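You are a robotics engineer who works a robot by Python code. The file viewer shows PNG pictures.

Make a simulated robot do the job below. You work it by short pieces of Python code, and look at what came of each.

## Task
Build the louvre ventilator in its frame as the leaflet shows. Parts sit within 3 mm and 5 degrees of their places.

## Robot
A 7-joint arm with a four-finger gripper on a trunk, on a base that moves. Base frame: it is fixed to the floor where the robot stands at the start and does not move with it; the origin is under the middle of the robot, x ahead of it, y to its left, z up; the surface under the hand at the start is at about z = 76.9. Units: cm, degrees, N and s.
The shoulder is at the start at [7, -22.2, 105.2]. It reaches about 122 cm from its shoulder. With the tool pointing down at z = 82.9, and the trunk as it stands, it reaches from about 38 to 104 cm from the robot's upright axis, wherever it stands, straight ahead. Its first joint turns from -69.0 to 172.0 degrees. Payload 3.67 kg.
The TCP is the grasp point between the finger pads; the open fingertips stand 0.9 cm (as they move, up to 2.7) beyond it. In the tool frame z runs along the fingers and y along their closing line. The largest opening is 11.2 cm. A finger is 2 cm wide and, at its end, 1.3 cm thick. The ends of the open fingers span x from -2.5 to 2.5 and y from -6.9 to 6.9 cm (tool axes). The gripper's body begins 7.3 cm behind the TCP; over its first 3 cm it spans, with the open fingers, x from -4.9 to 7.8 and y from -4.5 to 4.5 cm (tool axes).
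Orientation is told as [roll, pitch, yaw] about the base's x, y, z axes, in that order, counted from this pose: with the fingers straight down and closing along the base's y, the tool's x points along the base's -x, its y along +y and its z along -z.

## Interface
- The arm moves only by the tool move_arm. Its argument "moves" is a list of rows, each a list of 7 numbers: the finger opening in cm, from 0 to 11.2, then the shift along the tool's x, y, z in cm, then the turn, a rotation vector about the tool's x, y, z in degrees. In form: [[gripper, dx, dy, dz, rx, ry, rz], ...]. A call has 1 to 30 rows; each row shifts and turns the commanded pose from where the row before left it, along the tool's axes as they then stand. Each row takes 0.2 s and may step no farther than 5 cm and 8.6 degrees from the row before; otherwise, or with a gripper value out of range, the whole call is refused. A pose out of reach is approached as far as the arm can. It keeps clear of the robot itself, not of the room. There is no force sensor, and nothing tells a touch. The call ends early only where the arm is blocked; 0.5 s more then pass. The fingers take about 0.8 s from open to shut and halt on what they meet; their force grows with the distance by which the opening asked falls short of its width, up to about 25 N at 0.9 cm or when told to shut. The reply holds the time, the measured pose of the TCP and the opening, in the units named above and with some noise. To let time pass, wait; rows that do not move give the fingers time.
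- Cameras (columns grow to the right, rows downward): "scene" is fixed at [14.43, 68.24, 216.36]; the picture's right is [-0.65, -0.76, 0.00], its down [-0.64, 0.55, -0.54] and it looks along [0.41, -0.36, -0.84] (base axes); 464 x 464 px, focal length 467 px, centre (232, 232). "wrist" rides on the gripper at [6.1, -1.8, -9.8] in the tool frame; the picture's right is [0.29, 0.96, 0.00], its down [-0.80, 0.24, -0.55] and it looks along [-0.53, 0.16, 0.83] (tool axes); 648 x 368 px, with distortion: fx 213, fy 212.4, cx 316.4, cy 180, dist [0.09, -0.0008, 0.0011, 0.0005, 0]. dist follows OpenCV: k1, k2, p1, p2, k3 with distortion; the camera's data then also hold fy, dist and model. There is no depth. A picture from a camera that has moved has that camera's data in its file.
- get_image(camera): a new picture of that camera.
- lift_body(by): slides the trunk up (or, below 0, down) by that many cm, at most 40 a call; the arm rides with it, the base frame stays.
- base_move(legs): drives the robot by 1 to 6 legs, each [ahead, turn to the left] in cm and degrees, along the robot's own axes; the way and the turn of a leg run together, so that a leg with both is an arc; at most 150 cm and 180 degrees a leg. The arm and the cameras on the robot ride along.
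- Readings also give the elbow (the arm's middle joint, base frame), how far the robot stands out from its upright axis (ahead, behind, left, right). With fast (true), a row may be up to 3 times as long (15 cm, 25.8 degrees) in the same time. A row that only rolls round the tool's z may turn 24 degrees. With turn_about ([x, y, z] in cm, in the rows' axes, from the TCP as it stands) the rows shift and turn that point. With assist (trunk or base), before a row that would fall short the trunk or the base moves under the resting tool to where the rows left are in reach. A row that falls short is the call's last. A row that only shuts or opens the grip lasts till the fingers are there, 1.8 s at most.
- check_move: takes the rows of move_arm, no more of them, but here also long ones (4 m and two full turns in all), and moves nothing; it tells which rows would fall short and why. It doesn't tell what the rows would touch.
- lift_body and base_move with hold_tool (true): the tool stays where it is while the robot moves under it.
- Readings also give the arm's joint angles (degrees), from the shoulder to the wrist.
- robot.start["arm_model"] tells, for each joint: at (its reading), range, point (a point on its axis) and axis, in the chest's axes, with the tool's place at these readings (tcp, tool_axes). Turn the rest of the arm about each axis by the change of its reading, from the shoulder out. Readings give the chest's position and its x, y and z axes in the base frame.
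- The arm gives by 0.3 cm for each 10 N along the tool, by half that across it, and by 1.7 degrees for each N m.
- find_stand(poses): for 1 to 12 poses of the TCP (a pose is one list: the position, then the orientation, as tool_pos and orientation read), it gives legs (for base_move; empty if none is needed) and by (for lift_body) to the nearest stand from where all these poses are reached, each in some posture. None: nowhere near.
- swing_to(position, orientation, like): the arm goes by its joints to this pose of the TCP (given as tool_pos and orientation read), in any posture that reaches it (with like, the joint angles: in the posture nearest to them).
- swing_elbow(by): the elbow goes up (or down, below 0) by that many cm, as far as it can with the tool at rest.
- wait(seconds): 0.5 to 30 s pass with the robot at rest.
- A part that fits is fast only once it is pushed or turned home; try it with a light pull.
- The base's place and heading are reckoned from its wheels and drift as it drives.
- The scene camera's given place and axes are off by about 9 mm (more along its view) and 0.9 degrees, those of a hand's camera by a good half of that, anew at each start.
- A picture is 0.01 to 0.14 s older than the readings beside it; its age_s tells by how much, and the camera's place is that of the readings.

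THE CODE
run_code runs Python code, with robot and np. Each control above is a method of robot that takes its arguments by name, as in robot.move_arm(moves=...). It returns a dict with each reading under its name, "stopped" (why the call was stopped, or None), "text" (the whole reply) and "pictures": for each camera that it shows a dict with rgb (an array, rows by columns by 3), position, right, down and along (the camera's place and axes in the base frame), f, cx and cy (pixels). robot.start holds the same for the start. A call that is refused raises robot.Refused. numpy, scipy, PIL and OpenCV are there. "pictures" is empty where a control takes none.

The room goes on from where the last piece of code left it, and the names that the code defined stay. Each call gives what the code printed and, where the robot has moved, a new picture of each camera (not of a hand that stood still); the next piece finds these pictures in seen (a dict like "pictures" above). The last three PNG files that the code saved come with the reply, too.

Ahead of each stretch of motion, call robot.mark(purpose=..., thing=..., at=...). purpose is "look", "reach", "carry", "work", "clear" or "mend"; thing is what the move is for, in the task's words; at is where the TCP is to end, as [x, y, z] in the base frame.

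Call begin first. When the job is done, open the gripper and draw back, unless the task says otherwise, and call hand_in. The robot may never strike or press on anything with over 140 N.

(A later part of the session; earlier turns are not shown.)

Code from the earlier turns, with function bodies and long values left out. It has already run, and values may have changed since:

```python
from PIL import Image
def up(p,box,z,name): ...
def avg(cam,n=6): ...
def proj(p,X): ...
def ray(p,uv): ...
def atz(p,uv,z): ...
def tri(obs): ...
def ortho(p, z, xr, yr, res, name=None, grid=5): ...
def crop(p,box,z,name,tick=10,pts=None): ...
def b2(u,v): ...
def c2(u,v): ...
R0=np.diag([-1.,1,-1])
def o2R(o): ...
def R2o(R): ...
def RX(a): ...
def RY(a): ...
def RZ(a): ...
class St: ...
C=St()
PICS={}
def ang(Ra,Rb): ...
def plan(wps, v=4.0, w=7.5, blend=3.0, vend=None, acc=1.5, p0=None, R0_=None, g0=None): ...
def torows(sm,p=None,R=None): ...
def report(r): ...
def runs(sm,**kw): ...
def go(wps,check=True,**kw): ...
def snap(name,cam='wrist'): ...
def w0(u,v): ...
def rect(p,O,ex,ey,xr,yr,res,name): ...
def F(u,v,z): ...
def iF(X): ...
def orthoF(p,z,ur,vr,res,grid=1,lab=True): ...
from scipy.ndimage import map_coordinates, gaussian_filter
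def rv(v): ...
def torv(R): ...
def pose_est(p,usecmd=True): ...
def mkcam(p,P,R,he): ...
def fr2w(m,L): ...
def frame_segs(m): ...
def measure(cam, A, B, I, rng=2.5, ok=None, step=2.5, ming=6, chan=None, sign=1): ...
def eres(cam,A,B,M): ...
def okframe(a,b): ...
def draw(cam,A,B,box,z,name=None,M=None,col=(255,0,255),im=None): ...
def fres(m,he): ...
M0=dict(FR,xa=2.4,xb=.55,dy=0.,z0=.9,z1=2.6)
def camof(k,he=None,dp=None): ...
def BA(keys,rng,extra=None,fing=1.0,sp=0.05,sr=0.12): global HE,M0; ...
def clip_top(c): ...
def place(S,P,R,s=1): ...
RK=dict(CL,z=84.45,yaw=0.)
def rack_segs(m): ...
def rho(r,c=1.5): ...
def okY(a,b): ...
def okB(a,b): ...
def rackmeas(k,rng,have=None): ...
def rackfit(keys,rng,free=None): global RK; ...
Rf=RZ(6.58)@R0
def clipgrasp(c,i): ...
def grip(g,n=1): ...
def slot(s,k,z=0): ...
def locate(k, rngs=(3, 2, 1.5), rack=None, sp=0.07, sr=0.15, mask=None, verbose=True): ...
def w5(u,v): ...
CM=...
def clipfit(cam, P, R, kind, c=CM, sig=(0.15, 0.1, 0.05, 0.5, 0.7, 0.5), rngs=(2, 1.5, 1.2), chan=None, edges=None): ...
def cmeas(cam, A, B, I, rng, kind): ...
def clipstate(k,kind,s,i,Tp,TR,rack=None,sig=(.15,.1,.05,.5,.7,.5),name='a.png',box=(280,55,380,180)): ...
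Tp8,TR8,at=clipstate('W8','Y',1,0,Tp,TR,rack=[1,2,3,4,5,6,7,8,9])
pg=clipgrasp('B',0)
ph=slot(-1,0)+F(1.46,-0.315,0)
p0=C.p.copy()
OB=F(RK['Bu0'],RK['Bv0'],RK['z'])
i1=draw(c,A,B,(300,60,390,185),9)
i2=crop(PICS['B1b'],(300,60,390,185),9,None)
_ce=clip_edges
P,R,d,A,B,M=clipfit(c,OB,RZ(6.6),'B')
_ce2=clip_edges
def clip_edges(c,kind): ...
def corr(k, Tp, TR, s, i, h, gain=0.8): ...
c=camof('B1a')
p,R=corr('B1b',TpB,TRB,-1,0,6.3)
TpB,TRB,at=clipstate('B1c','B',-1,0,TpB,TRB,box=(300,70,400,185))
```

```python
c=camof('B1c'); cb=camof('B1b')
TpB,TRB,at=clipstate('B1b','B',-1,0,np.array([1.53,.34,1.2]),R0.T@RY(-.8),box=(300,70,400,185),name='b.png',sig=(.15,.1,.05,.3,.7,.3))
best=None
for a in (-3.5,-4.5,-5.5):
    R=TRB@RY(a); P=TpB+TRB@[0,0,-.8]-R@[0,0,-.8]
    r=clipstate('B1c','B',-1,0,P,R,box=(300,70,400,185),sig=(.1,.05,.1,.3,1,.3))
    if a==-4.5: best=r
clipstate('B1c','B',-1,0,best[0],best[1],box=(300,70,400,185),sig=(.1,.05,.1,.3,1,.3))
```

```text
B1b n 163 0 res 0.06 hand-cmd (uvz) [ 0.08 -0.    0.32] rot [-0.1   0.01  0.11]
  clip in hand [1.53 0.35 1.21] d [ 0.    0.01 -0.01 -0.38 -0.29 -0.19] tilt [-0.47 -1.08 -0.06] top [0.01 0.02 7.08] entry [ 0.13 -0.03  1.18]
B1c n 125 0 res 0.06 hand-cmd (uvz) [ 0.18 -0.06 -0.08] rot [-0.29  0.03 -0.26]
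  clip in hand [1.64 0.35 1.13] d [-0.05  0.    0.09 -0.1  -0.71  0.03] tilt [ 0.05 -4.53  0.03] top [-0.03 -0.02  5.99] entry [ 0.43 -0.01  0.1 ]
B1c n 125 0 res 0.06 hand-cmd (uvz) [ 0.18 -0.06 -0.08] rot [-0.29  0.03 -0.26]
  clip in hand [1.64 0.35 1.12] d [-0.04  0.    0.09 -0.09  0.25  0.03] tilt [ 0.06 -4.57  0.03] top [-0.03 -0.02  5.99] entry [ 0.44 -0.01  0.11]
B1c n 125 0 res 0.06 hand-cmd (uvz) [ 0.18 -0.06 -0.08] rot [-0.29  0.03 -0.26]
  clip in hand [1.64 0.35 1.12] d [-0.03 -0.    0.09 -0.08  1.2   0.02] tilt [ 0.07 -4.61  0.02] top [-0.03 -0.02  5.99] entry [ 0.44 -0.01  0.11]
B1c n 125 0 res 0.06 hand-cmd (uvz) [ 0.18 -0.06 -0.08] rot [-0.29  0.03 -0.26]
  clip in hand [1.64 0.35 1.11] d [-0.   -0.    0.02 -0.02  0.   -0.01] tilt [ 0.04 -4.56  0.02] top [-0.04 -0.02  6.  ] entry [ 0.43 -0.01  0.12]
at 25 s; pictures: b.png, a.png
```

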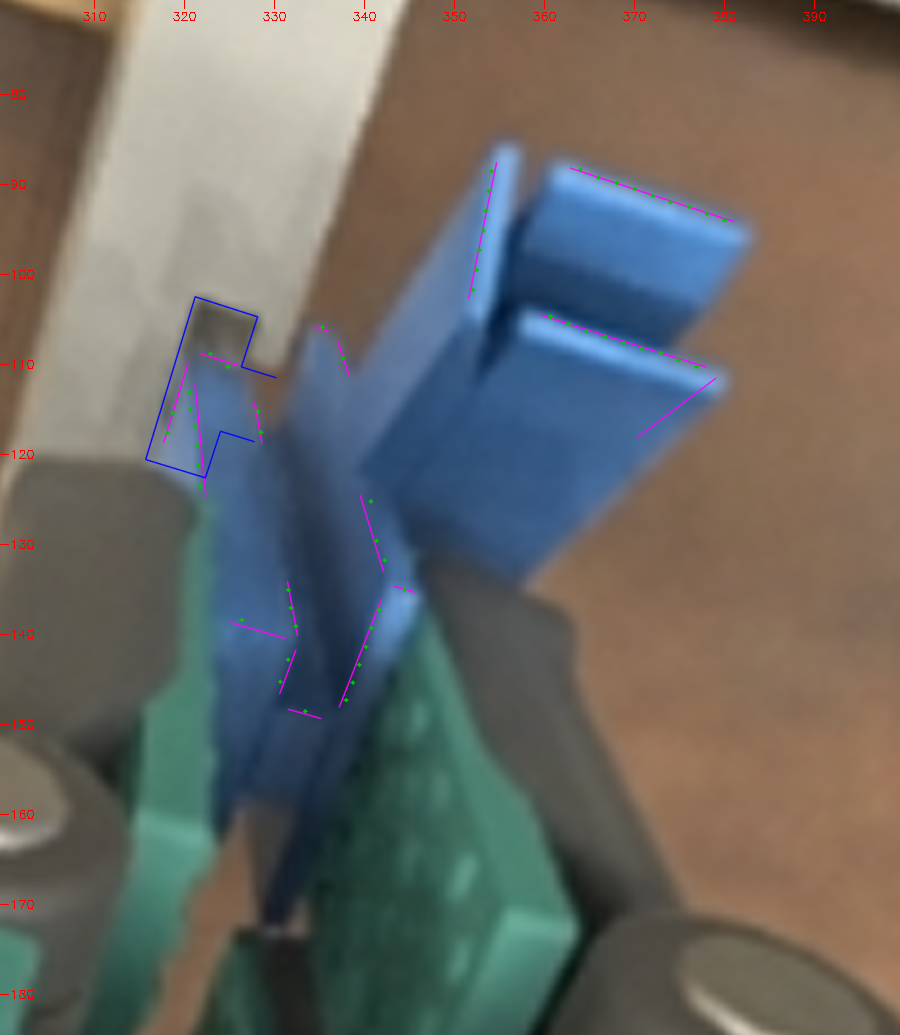

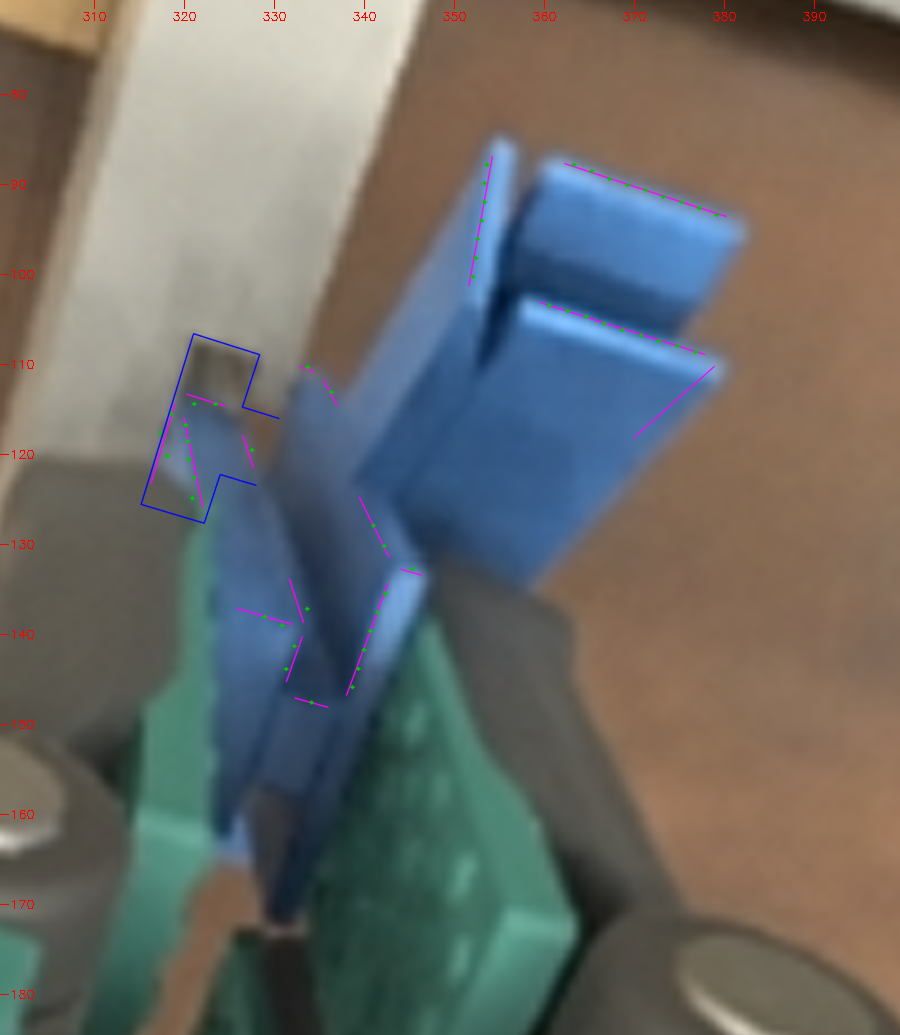

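```python
TpB,TRB=best[0],best[1]
p,R=corr('B1c',TpB,TRB,-1,0,6.75,gain=1.0); print(iF(p-C.p),R2o(R))
robot.mark(purpose='mend',thing='blue clip 1',at=[float(x) for x in p])
go([(C.p+[0,0,0.6],None,0.3,0.6),(p,R,0.3,0.5)],blend=0.3,w=2.5)
sg=(.1,.05,.08,.3,1,.3)
snap('B1d'); TpB,TRB,at=clipstate('B1d','B',-1,0,TpB,TRB,box=(300,70,400,185),sig=sg,name='b.png')
report(robot.wait(seconds=0.6))
snap('B1e'); TpB,TRB,at=clipstate('B1e','B',-1,0,TpB,TRB,box=(300,70,400,185),sig=sg)
```

```text
[0.12 0.03 0.64] [0.79 5.31 7.  ]
t 25.8 pos [63.0, -18.4, 93.77] o [0.6, 5.4, 7.3] g 1.12 | err [ 0.12  0.09 -0.07] [-0.2   0.06  0.32] | q [145.5, 30.4, 30.0, 116.3, -46.7, -59.3, 38.2] chest z 105.19 
B1d n 130 0 res 0.07 hand-cmd (uvz) [ 0.05 -0.06 -0.02] rot [-0.24 -0.02  0.11]
  clip in hand [1.64 0.35 1.16] d [ 0.    0.01 -0.03  0.18  0.31 -0.02] tilt [0.25 0.27 0.32] top [-0.12  0.01  6.79] entry [-0.15  0.04  0.89]
t 26.4 pos [63.0, -18.42, 93.78] o [0.7, 5.3, 7.3] g 1.12 | err [ 0.12  0.07 -0.06] [-0.09 -0.02  0.31] | q [145.5, 30.4, 30.0, 116.3, -46.8, -59.2, 38.2] chest z 105.19 
B1e n 133 0 res 0.06 hand-cmd (uvz) [ 0.07 -0.07 -0.03] rot [-0.24  0.02  0.1 ]
  clip in hand [1.63 0.35 1.18] d [ 0.01  0.   -0.03 -0.08  0.34  0.04] tilt [0.17 0.65 0.36] top [-0.09 -0.    6.75] entry [-0.16  0.02  0.85]
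at 26 s; pictures: scene, wrist, b.png, a.png
```

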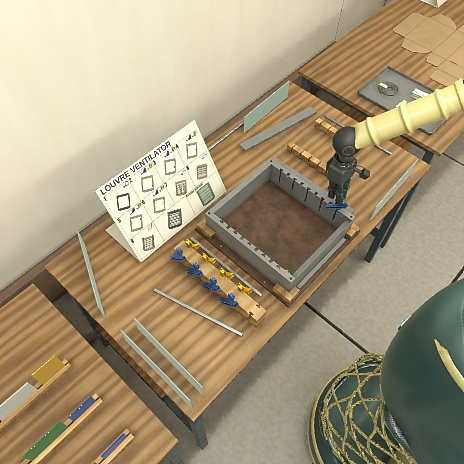

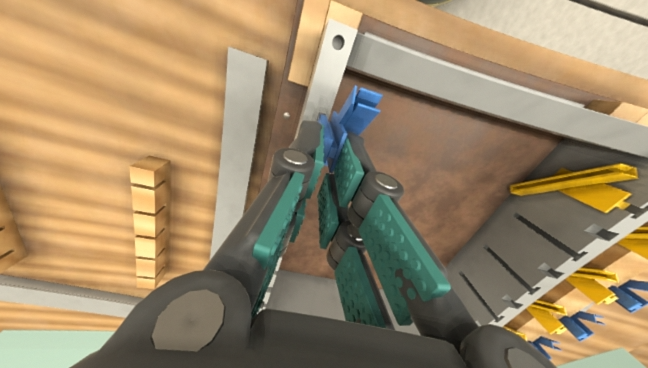

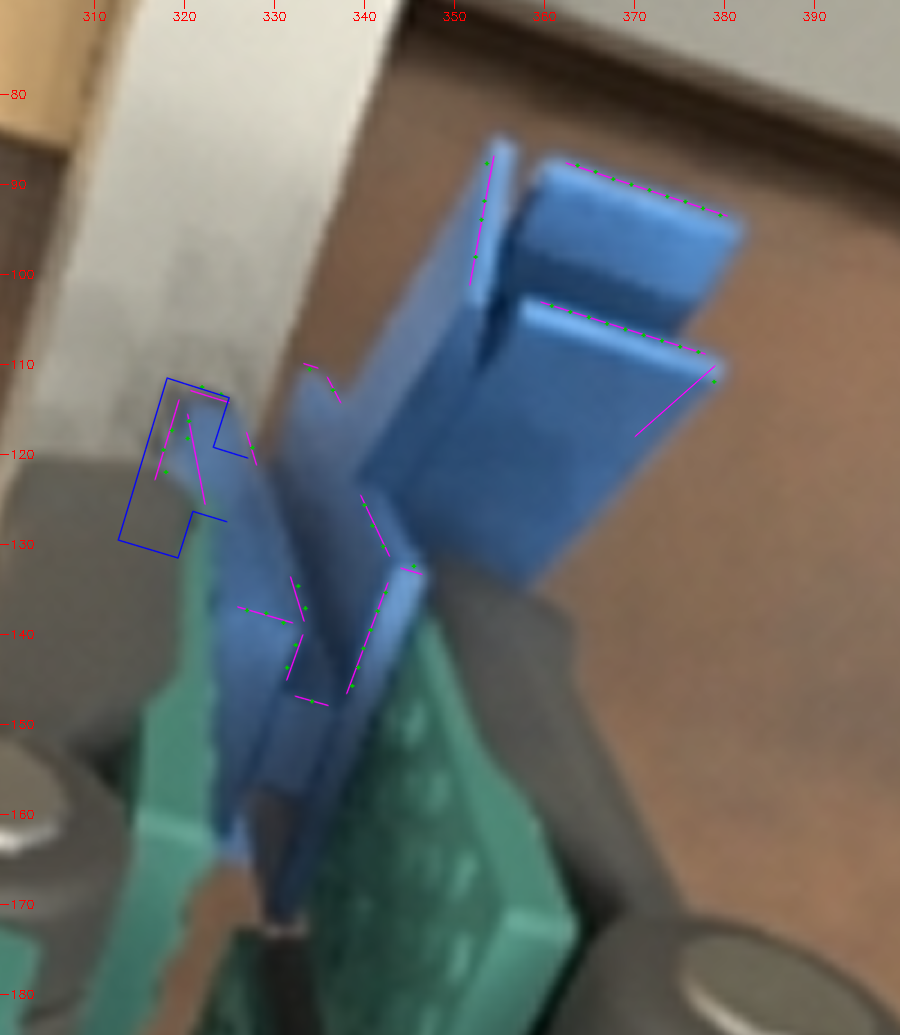

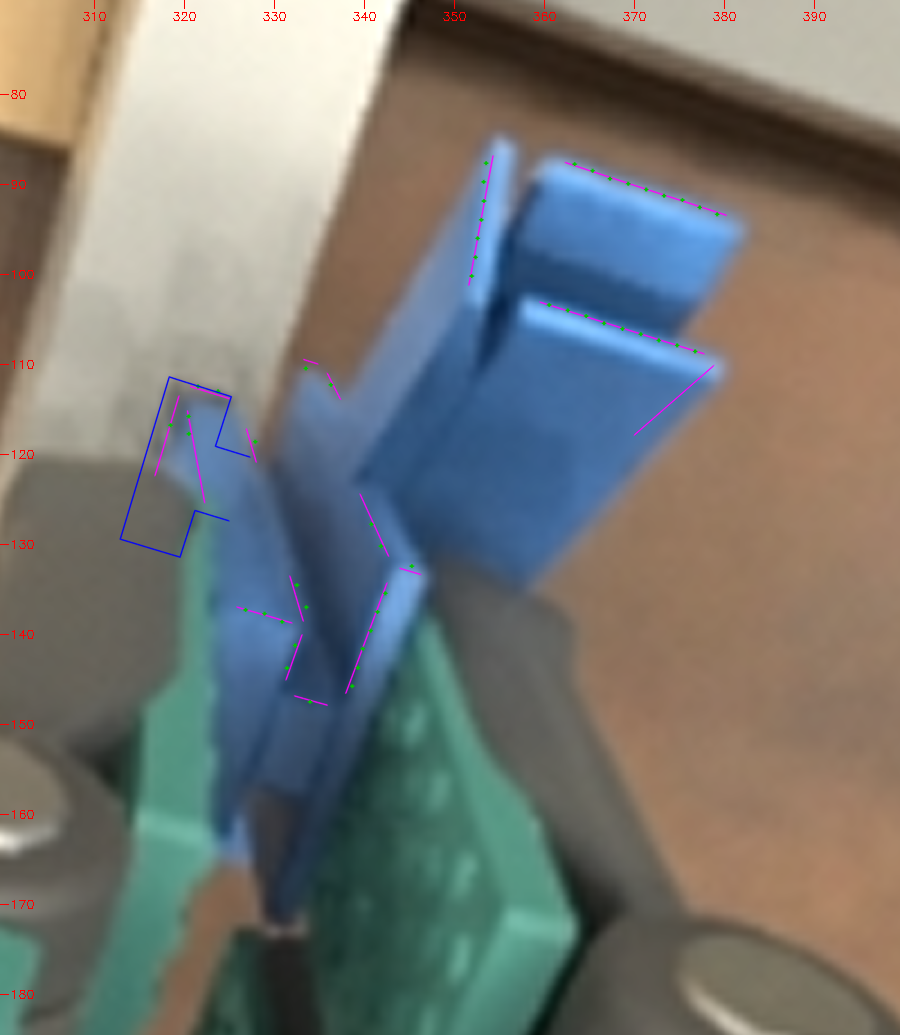

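```python
_cm=cmeas
def cmeas(cam,A,B,I,rng,kind):
    M=_cm(cam,A,B,I,rng,kind); n=len(A); sil={'B':[n-4,n-3,n-2,n-1,n-5],'Y':[n-2,n-1]}[kind] if n>=15 else []
    if not sil: return M
    c2_=dict(cam); rgb=cam['rgb'].astype(float); g=(rgb[...,2]-rgb[...,0]) if kind=='B' else (rgb[...,:2].mean(2)-rgb[...,2])
    c2_['rgb']=np.dstack([g,g*0,g*0]); M2=_cm(c2_,A,B,I,rng,kind)
    return np.vstack([M[~np.isin(M[:,0],sil)],M2[np.isin(M2[:,0],sil)]])
ims=[]
for k in ('B1c','B1d','B1e'):
    r=clipstate(k,'B',-1,0,best[0],best[1],box=(308,100,348,150),sig=(.1,.05,.05,.3,1,.3)); ims.append(np.array(Image.open('a.png')))
Image.fromarray(np.hstack(ims)).resize((1620,675),Image.BICUBIC).save('a.png')
```

```text
B1c n 125 0 res 0.06 hand-cmd (uvz) [ 0.18 -0.06 -0.08] rot [-0.29  0.03 -0.26]
  clip in hand [1.64 0.35 1.11] d [-0.   -0.    0.01  0.15 -0.1   0.05] tilt [ 0.21 -4.67  0.09] top [-0.04 -0.02  6.  ] entry [0.44 0.01 0.12]
B1d n 130 0 res 0.07 hand-cmd (uvz) [ 0.05 -0.06 -0.02] rot [-0.24 -0.02  0.11]
  clip in hand [1.64 0.35 1.14] d [-0.01  0.01 -0.01  0.31 -0.14  0.11] tilt [ 0.38 -0.18  0.45] top [-0.13  0.01  6.81] entry [-0.11  0.05  0.91]
B1e n 133 0 res 0.06 hand-cmd (uvz) [ 0.07 -0.07 -0.03] rot [-0.24  0.02  0.1 ]
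  clip in hand [1.64 0.35 1.13] d [-0.    0.   -0.    0.31 -0.12  0.1 ] tilt [ 0.38 -0.12  0.44] top [-0.11 -0.01  6.81] entry [-0.1   0.03  0.91]
at 26 s; pictures: a.png
```

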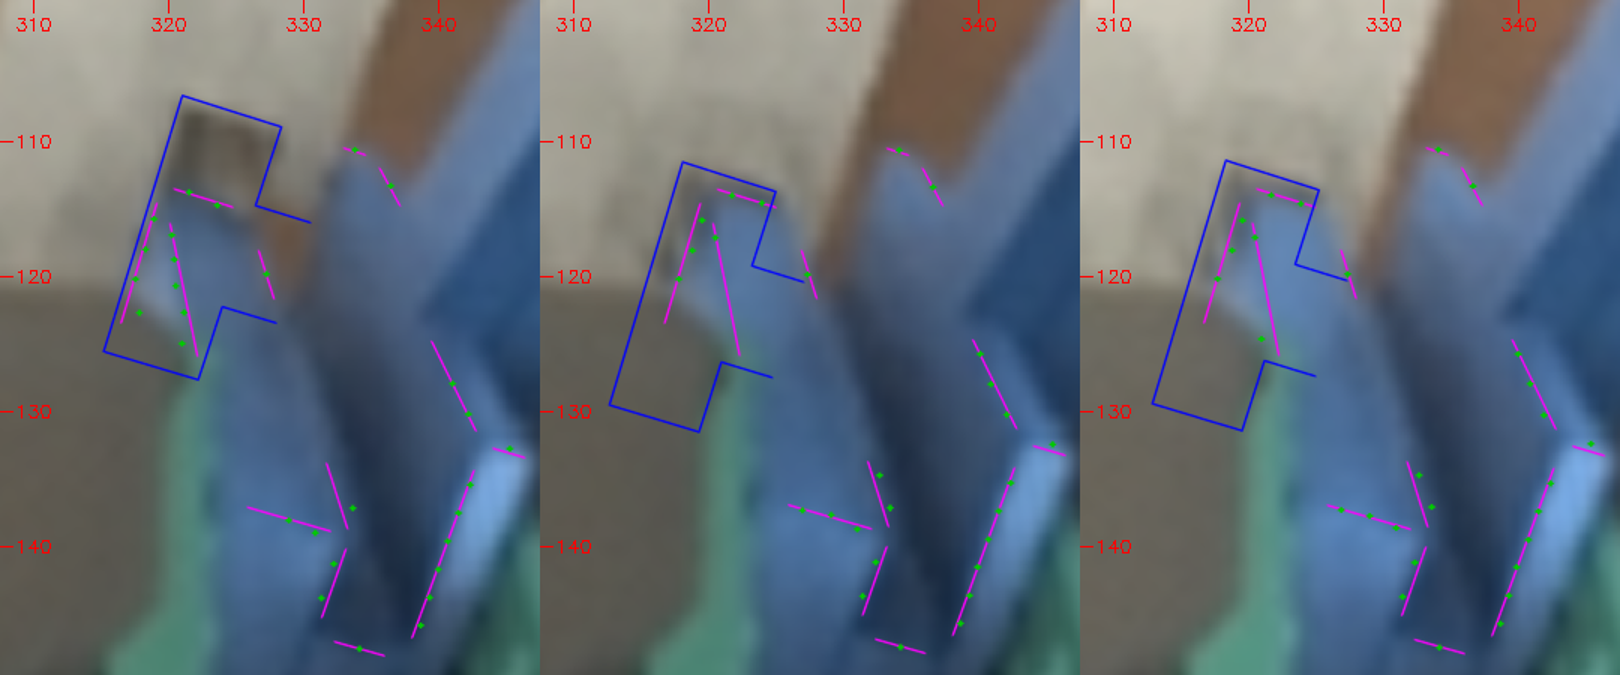

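```python
TpB,TRB=r[0],r[1]
robot.mark(purpose='carry',thing='blue clip 1',at=[float(C.p[0]),float(C.p[1]),89.3])
go([(C.p+F(0.10,-0.02,-0.5),None,0.3,0.35)])
snap('B1f'); r=clipstate('B1f','B',-1,0,TpB,TRB,box=(305,95,355,150),sig=(.1,.05,.05,.3,1,.3))
```

```text
t 27.1 pos [63.11, -18.6, 93.38] o [0.7, 5.3, 7.3] g 1.12 | err [ 0.12 -0.11  0.04] [-0.09 -0.02  0.31] | q [145.1, 30.2, 29.9, 116.2, -46.9, -58.8, 38.2] chest z 105.19 
B1f n 123 0 res 0.06 hand-cmd (uvz) [ 0.1  -0.04 -0.01] rot [-0.22  0.06  0.11]
  clip in hand [1.64 0.35 1.14] d [-0.    0.   -0.01  0.13 -0.09  0.04] tilt [ 0.53 -0.18  0.48] top [0.02 0.01 6.32] entry [0.03 0.07 0.42]
at 27 s; pictures: scene, wrist, a.png
```

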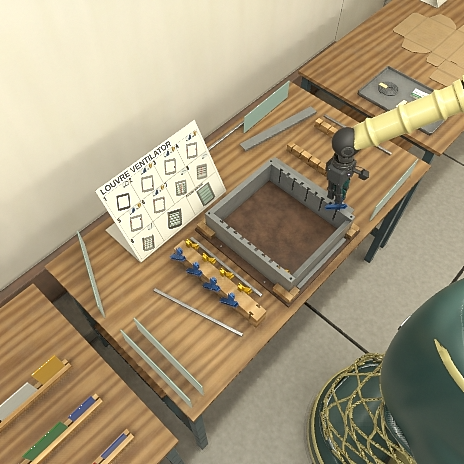

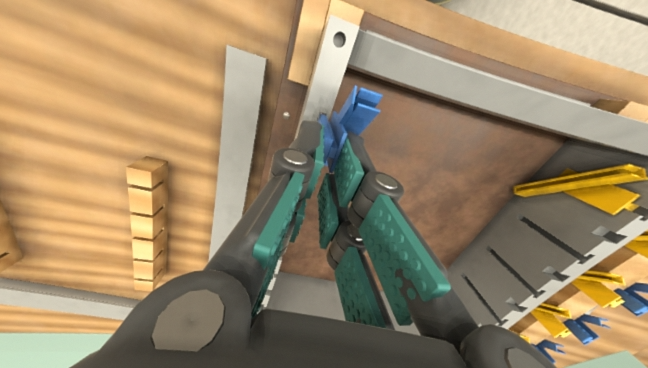

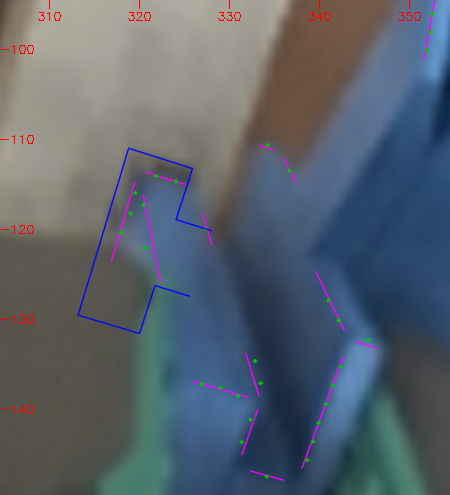

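```python
go([(C.p+F(-0.02,-0.06,-0.1),None,0.3,0.2),(C.p+F(-0.02,-0.06,-0.62),None,0.3,0.25)],blend=0.05,vend=0.25)
snap('B1g'); r=clipstate('B1g','B',-1,0,TpB,TRB,box=(305,95,355,150),sig=(.1,.05,.1,.3,1.5,.3))
crop(PICS['B1g'],(305,95,355,150),16,'b.png')
```

```text
t 28.0 pos [63.09, -18.46, 92.75] o [0.7, 5.4, 7.3] g 1.12 | err [0.12 0.1  0.03] [-0.1   0.08  0.31] | q [144.8, 30.1, 29.6, 116.3, -47.2, -58.2, 38.3] chest z 105.19 
B1g n 123 0 res 0.06 hand-cmd (uvz) [ 0.09 -0.02  0.05] rot [-0.19  0.06  0.11]
  clip in hand [1.65 0.35 1.13] d [-0.   -0.    0.    0.04 -0.1  -0.01] tilt [ 0.47 -0.18  0.44] top [-0.01 -0.04  5.77] entry [0.01 0.01 0.  ]
at 28 s; pictures: scene, wrist, a.png, b.png
```

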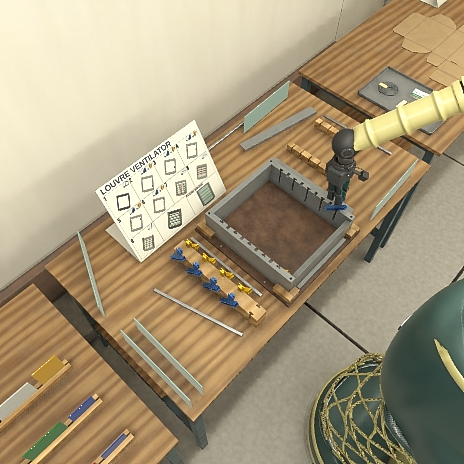

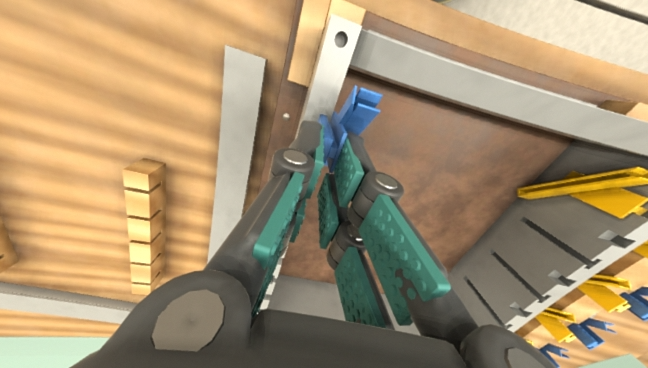

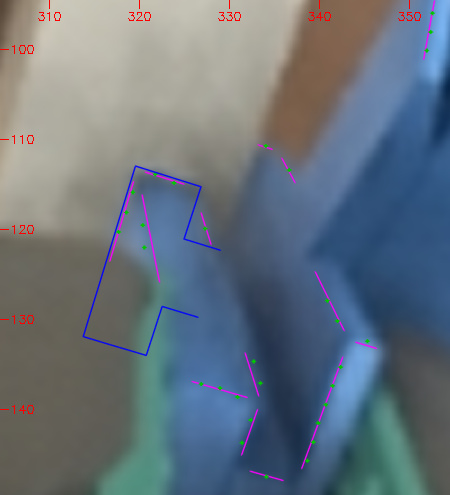

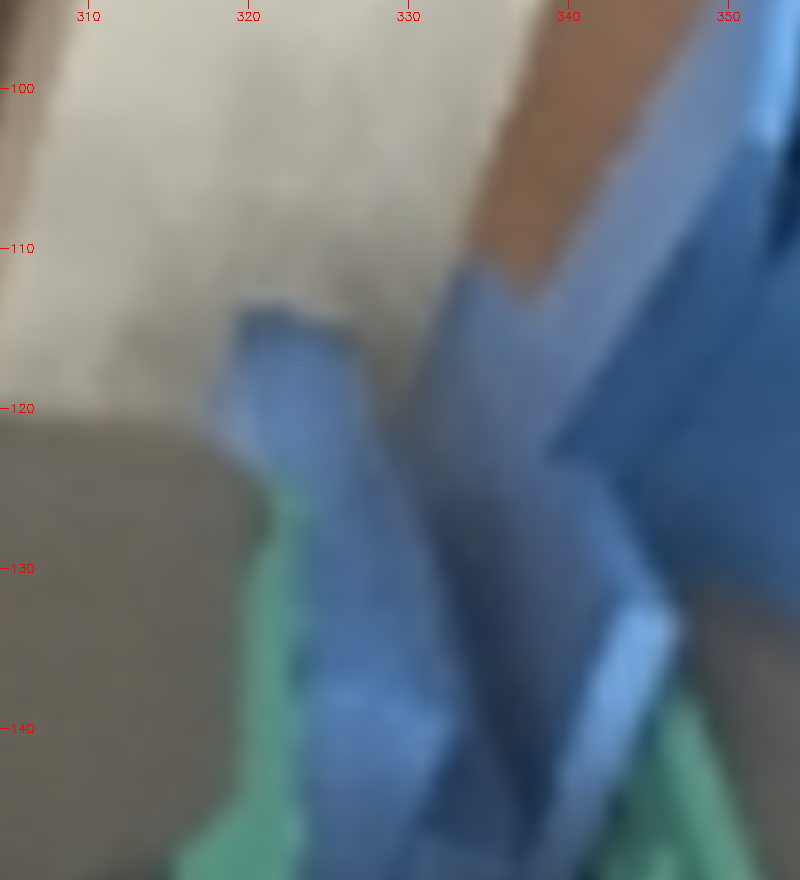

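```python
p=C.p+F(0,0.03,0); p[2]=89.3
go([(p,None,0.3,1.2)])
snap('B1h'); r=clipstate('B1h','B',-1,0,TpB,TRB,box=(300,70,400,185),sig=(.1,.05,.2,.3,1.5,.3),name='a.png')
assert abs(r[0][2]-TpB[2])<0.25
robot.mark(purpose='clear',thing='blue clip 1',at=[float(x) for x in C.p])
grip(2.0)
def homecheck(k,kind,s,i,name='b.png'):
    snap(k); locate(k,verbose=False); c=camof(k); E=clip_edges(CM,'Y')[[1,2,4,5,10,11,12]]
    P,R,d,A,B,M=clipfit(c,slot(s,i,-1),RZ(6.55),kind,sig=(.03,.03,.3,.4,.4,.5),edges=E); print('  seated: top',iF(P-slot(s,i)),'n',len(M))
    return draw(c,A,B,(285,55,385,175),6,name,M)
homecheck('B1i','B',-1,0)
```

```text
t 29.0 pos [63.15, -18.43, 89.39] o [0.8, 5.4, 7.1] g 1.12 | err [0.18 0.1  0.09] [-0.    0.09  0.1 ] | q [142.3, 29.4, 28.6, 116.9, -49.1, -55.0, 39.4] chest z 105.14 
B1h n 82 0 res 0.06 hand-cmd (uvz) [ 0.15 -0.02  0.05] rot [-0.08  0.03  0.01]
  clip in hand [1.63 0.36 1.19] d [ 0.01  0.01 -0.07  0.15  0.6   0.02] tilt [0.68 0.49 0.38] top [0.06 0.01 2.28] entry [0.04 0.04 0.  ]
t 29.7 pos [63.06, -18.59, 89.31] o [0.8, 5.3, 7.1] g 2.02 | err [ 0.09 -0.06  0.01] [ 0.01 -0.01  0.1 ] | q [142.4, 29.4, 28.6, 117.0, -49.2, -54.8, 39.5] chest z 105.13 
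  seated: top [-0.01  0.04 -0.85] n 21
at 30 s; pictures: scene, wrist, a.png, b.png
```

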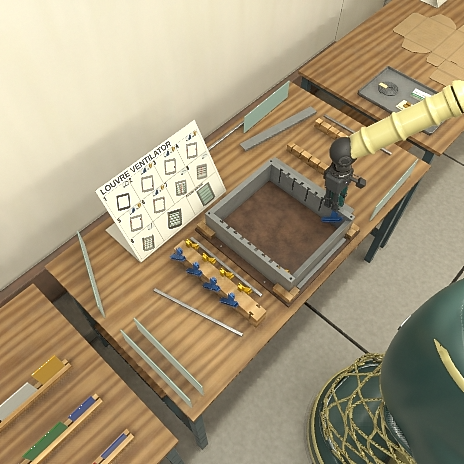

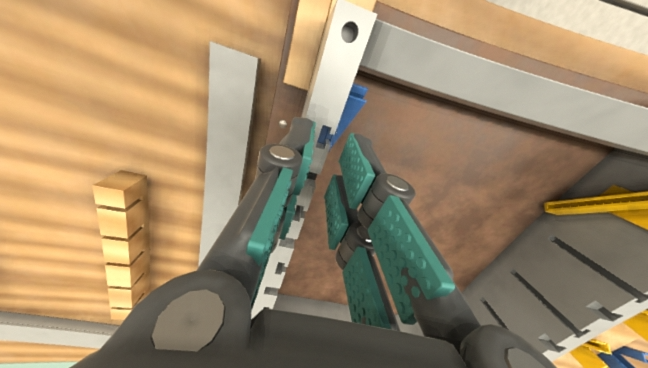

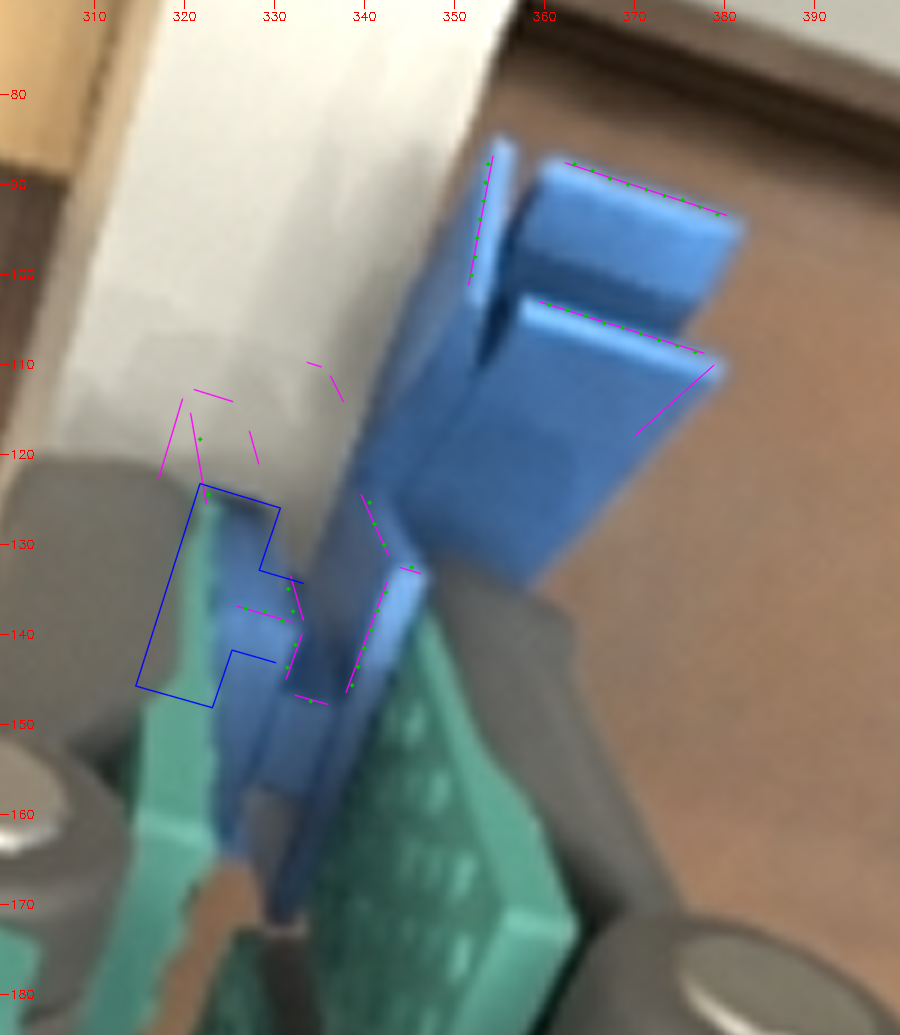

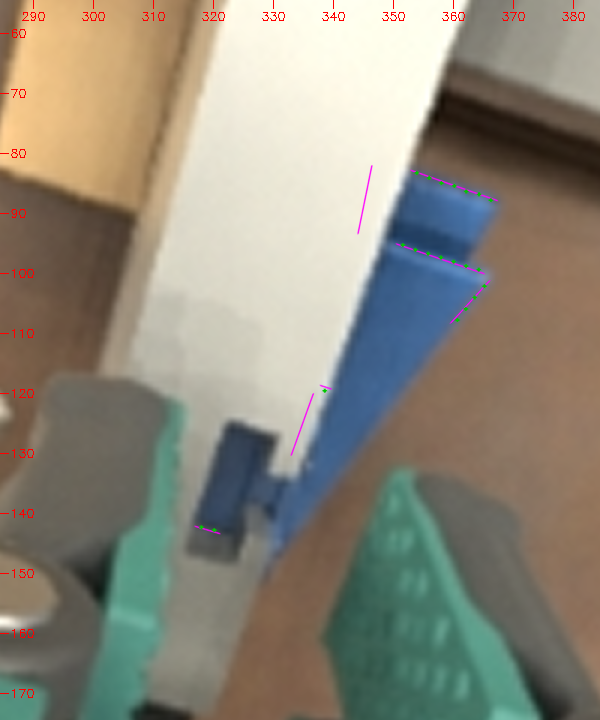

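```python
H=St()
def racklist(): return [j for j in range(10) if j not in H.gone]
H.gone=[0,5]
def fetch(kind,i):
    s=1 if kind=='Y' else -1; nm=('yellow' if s>0 else 'blue')+' clip %d'%(i+1); H.nm=nm; H.kind=kind; H.s=s; H.i=i; H.tag=kind+str(i+1); H.n=0
    pg=clipgrasp(kind,i)+F(-0.03,0.0,-0.03); robot.mark(purpose='reach',thing=nm,at=[float(x) for x in pg]); p0=C.p.copy()
    go([(p0+[0,0,3],None,2.4,2.5),([pg[0],pg[1],92],Rf,2.4,4.8),(pg+[0,0,3],Rf,2.4,2.2),(pg,Rf,2.4,1.2)],blend=2.5,vend=0.4)
    k=H.tag+'a'; snap(k); H.gone.append(i+(0 if s>0 else 5)); locate(k,rack=racklist()); c=camof(k)
    O=F(RK[kind+'u%d'%i],RK[kind+'v%d'%i],RK['z']); H.Tp=c['R'].T@(O-c['P']); H.TR=c['R'].T@RZ(6.6); print('  before grip',H.Tp)
    assert abs(H.Tp[1]+s*0.33)<0.25 and abs(H.Tp[0]-1.5)<0.35
    H.Tp[1]=-s*0.35; H.TR=R0.T.copy()
    r=grip(0.3); assert 1.0<r['gripper_width']<1.25
    ph=slot(s,i)+F(H.Tp[0]-0.05,s*0.34,0); ph[2]=M0['fz']+7.5+H.Tp[2]
    robot.mark(purpose='carry',thing=nm,at=[float(ph[0]),float(ph[1]),89.0]); p0=C.p.copy()
    go([(p0+[0,0,4.2],Rf,0.3,1.8),([p0[0],p0[1],97.8],Rf,0.3,3.5),([ph[0],ph[1],97.8],Rf,0.3,4.5),(ph+[0,0,0.9],Rf,0.3,1.5),(ph,Rf,0.3,0.8)],blend=3,vend=0.4,acc=1.2)
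    return see(first=True)
def see(first=False,sig=(.1,.04,.05,.25,1.2,.3),name='a.png'):
    H.n+=1; k=H.tag+'_%d'%H.n; H.k=k; snap(k); box=(280,55,380,180) if H.s>0 else (300,70,400,185)
    rack=racklist() if H.s>0 else None
    if first:
        for _ in range(2):
            r=clipstate(k,H.kind,H.s,H.i,H.Tp,H.TR,rack=rack,sig=sig,box=box,name=name)
            H.Tp=np.array([r[0][0],H.Tp[1],H.Tp[2]]); H.TR=R0.T@RY(torv(R0@r[1])[1])
    else: r=clipstate(k,H.kind,H.s,H.i,H.Tp,H.TR,rack=rack,sig=sig,box=box,name=name)
    H.r=r; H.moved=(np.abs(r[0]-H.Tp).max(),torv(H.TR.T@r[1])[1]); H.at=r[2]; print('  moved in hand',np.round(H.moved,2))
    return r
fetch('Y',1)
```

```text
t 33.3 pos [62.38, 24.93, 85.42] o [-0.2, 0.1, 6.4] g 2.35 | err [-0.01 -0.14  0.08] [-0.21  0.08 -0.18] | q [131.7, -11.1, 47.4, 95.2, -37.8, -49.1, 62.0] chest z 105.16 
Y2a n 141 61 res 0.06 hand-cmd (uvz) [0.01 0.02 0.05] rot [-0.22  0.14 -0.11]
  before grip [ 1.48 -0.33  1.11]
t 34.3 pos [62.37, 24.96, 85.42] o [-0.1, 0.1, 6.4] g 1.14 | err [-0.02 -0.11  0.08] [-0.11  0.09 -0.18] | q [131.6, -11.1, 47.4, 95.2, -37.7, -49.1, 62.0] chest z 105.16 
t 37.2 pos [65.32, 12.58, 94.54] o [-0.2, 0.1, 6.4] g 1.14 | err [-0.1  -0.04 -0.1 ] [-0.21  0.08 -0.18] | q [137.7, 2.9, 46.4, 101.4, -38.7, -55.1, 55.0] chest z 105.15 
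Y2_1 n 129 53 res 0.05 hand-cmd (uvz) [ 0.08  0.03 -0.11] rot [-0.06  0.14 -0.16]
  clip in hand [ 1.49 -0.35  1.08] d [-0.01 -0.    0.03  0.13  0.81 -0.09] tilt [ 0.07  0.95 -0.23] top [0.01 0.02 7.42] entry [-0.09  0.03  1.52]
Y2_1 n 129 53 res 0.05 hand-cmd (uvz) [ 0.08  0.03 -0.11] rot [-0.06  0.14 -0.16]
  clip in hand [ 1.49 -0.35  1.09] d [ 0.   -0.    0.02  0.1   0.09 -0.1 ] tilt [ 0.03  1.05 -0.24] top [0.01 0.02 7.42] entry [-0.1   0.02  1.52]
  moved in hand [0.02 0.  ]
at 37 s; pictures: scene, wrist, a.png
```

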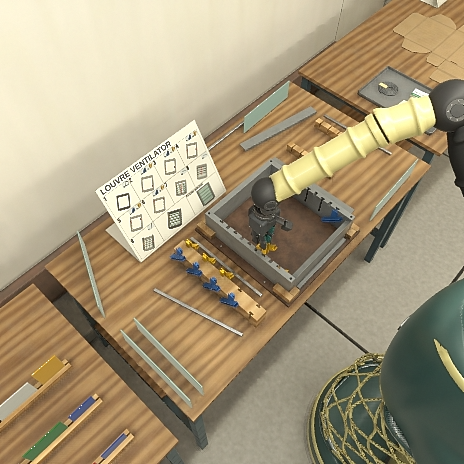

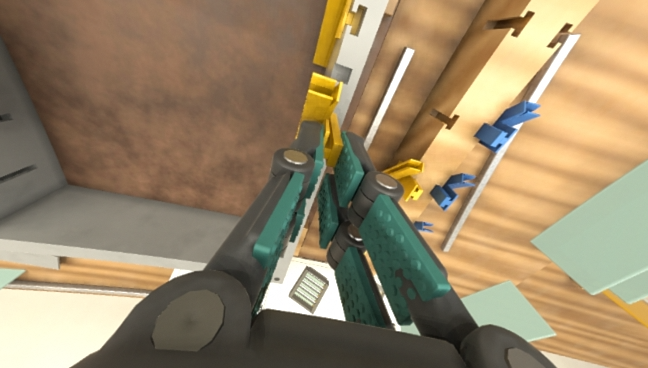

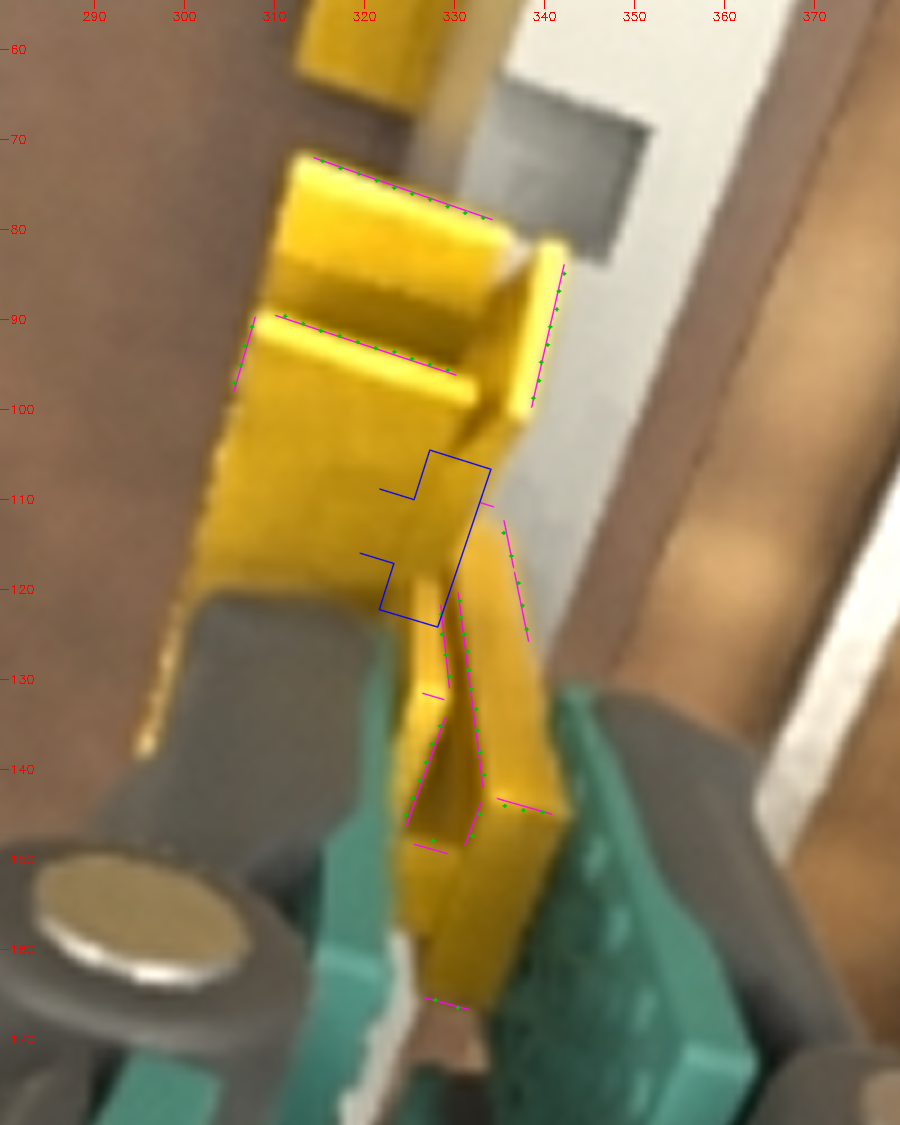

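```python
def tipview(k,Tp,TR,s,box):
    c=camof(k); P=c['P']+c['R']@Tp; R=c['R']@TR
    q=np.array([[-.7,.37,-4],[-.7,.37,-6],[-.7,.87,-6],[-.7,.87,-4]])*[1,s,1]; Q=P+q@R.T
    return draw(c,Q[:-1],Q[1:],box,22)
i1=tipview('W7',Tp8,TR8,1,(322,100,348,135)); i2=tipview(H.k,H.r[0],H.r[1],1,(322,100,348,135))
Image.fromarray(np.hstack([i1,i2])).save('a.png')
for k in ('W7',H.k):
    rgb=PICS[k]['rgb'].astype(float); g=rgb[...,:2].mean(2)-rgb[...,2]; print(k); print(g[107:118,331:338].round().astype(int))
```

```text
W7
[[183 182 172 143  97  53  28]
 [179 176 157 120  73  38  22]
 [173 162 134  92  52  28  20]
 [164 144 107  66  36  22  18]
 [154 126  86  49  27  18  17]
 [146 118  80  49  30  22  18]
 [147 128  98  70  47  29  20]
 [154 146 130 105  74  42  24]
 [158 158 153 134  99  58  30]
 [162 164 164 149 116  71  36]
 [162 166 166 157 129  85  44]]
Y2_1
[[160 157 144 114  72  40  22]
 [159 152 130  94  54  30  19]
 [156 141 112  74  40  23  18]
 [148 128  93  56  31  19  17]
 [142 118  82  50  30  21  17]
 [138 119  91  65  44  28  20]
 [140 132 115  96  72  48  26]
 [144 144 138 125 102  68  37]
 [146 150 150 142 122  86  48]
 [146 152 154 150 132  97  56]
 [146 153 156 153 140 106  64]]
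at 37 s; pictures: a.png
```

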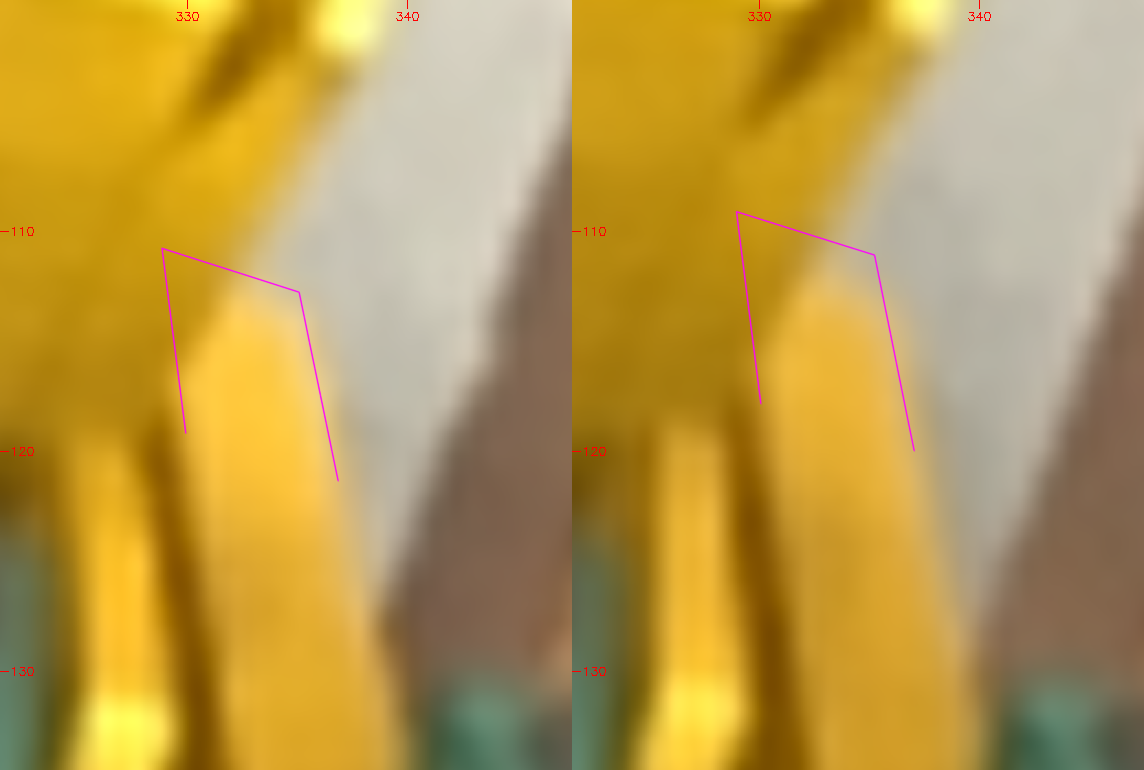

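```python
_cm3=cmeas
LREF=[6.0]
def ytip(cam):
    rgb=cam['rgb'].astype(float); g=rgb[...,:2].mean(2)-rgb[...,2]
    rows=np.arange(106,121,0.1); pr=map_coordinates(g,[rows,334.0+0*rows],order=1); j=np.argmin(pr); lv=pr[j]+0.5*(pr[j:].max()-pr[j])
    return rows[j+np.argmax(pr[j:]>lv)]
def cmeas(cam,A,B,I,rng,kind):
    M=_cm3(cam,A,B,I,rng,kind); n=len(A)
    if n<15: return M
    if kind=='Y':
        M=M[M[:,0]!=n-2]
        if H.usetip: M=np.vstack([M,[n-2,0.5,334.0,ytip(cam)-TIPB,-0.29,0.957,3.0]])
    else:
        M[np.isin(M[:,0],[n-4,n-3]),6]*=2 if H.usetip else 0
    return M
c=camof('W7'); u=proj(c,c['P']+c['R']@(Tp8+TR8@[-.7,.74,-6])); TIPB=ytip(c)-(u[1]+(334-u[0])*0.3); print(u,ytip(c),TIPB,ytip(camof(H.k)))
H.usetip=True
r=clipstate(H.k,'Y',1,1,np.array([1.48,-.35,1.11]),R0.T,rack=racklist(),sig=(.1,.04,.05,.25,1.2,.3))
H.Tp=np.array([r[0][0],-.35,r[0][2]]); H.TR=R0.T@RY(torv(R0@r[1])[1]); H.r=r; H.at=r[2]
def lower():
    # to 3.5 mm over the mouth, upright and centred
    c=camof(H.k); dz=c['P'][2]-C.p[2]
    p,R=corr(H.k,H.r[0],H.r[1],H.s,H.i,6.35+max(dz,0),gain=0.7); print('  step',iF(p-C.p),R2o(R))
    go([(p,R,0.3,0.5)],vend=0.3); return see()
def feed():
    top=(camof(H.k)['P']+camof(H.k)['R']@H.r[0])[2]-M0['fz']; d=F(-H.at[0],-H.at[1]-H.s*0.005,0); print('  feed',iF(d),top)
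    go([(C.p+d+[0,0,-0.08],None,0.3,0.2),(C.p+d+[0,0,5.7-top],None,0.3,0.25)],blend=0.05,vend=0.25); H.usetip=False
    r=see(sig=(.1,.04,.1,.25,1.5,.3)); return r
lower()
```

```text
[333.48 112.27] 114.19999999999953 1.7795280119657804 113.19999999999959
Y2_1 n 129 53 res 0.05 hand-cmd (uvz) [ 0.08  0.03 -0.11] rot [-0.06  0.14 -0.16]
  clip in hand [ 1.5  -0.35  1.07] d [-0.02 -0.    0.04  0.26  0.38 -0.08] tilt [ 0.19  0.52 -0.21] top [0.   0.02 7.43] entry [-0.05  0.04  1.53]
  step [ 0.   -0.03 -1.07] [-0.14 -0.36  6.73]
t 38.1 pos [65.45, 12.6, 93.47] o [-0.1, -0.5, 6.9] g 1.14 | err [ 0.03  0.   -0.1 ] [ 0.05 -0.13  0.17] | q [137.6, 2.5, 45.8, 102.1, -39.5, -53.5, 55.1] chest z 105.15 
Y2_2 n 124 56 res 0.04 hand-cmd (uvz) [ 0.08 -0.04  0.04] rot [-0.02 -0.24  0.21]
  clip in hand [ 1.5  -0.35  1.08] d [ 0.   -0.   -0.    0.31 -0.08  0.03] tilt [ 0.15 -0.31  0.41] top [ 0.02 -0.1   6.48] entry [ 0.06 -0.08  0.58]
  moved in hand [ 0.   -0.08]
at 38 s; pictures: scene, wrist, a.png
```

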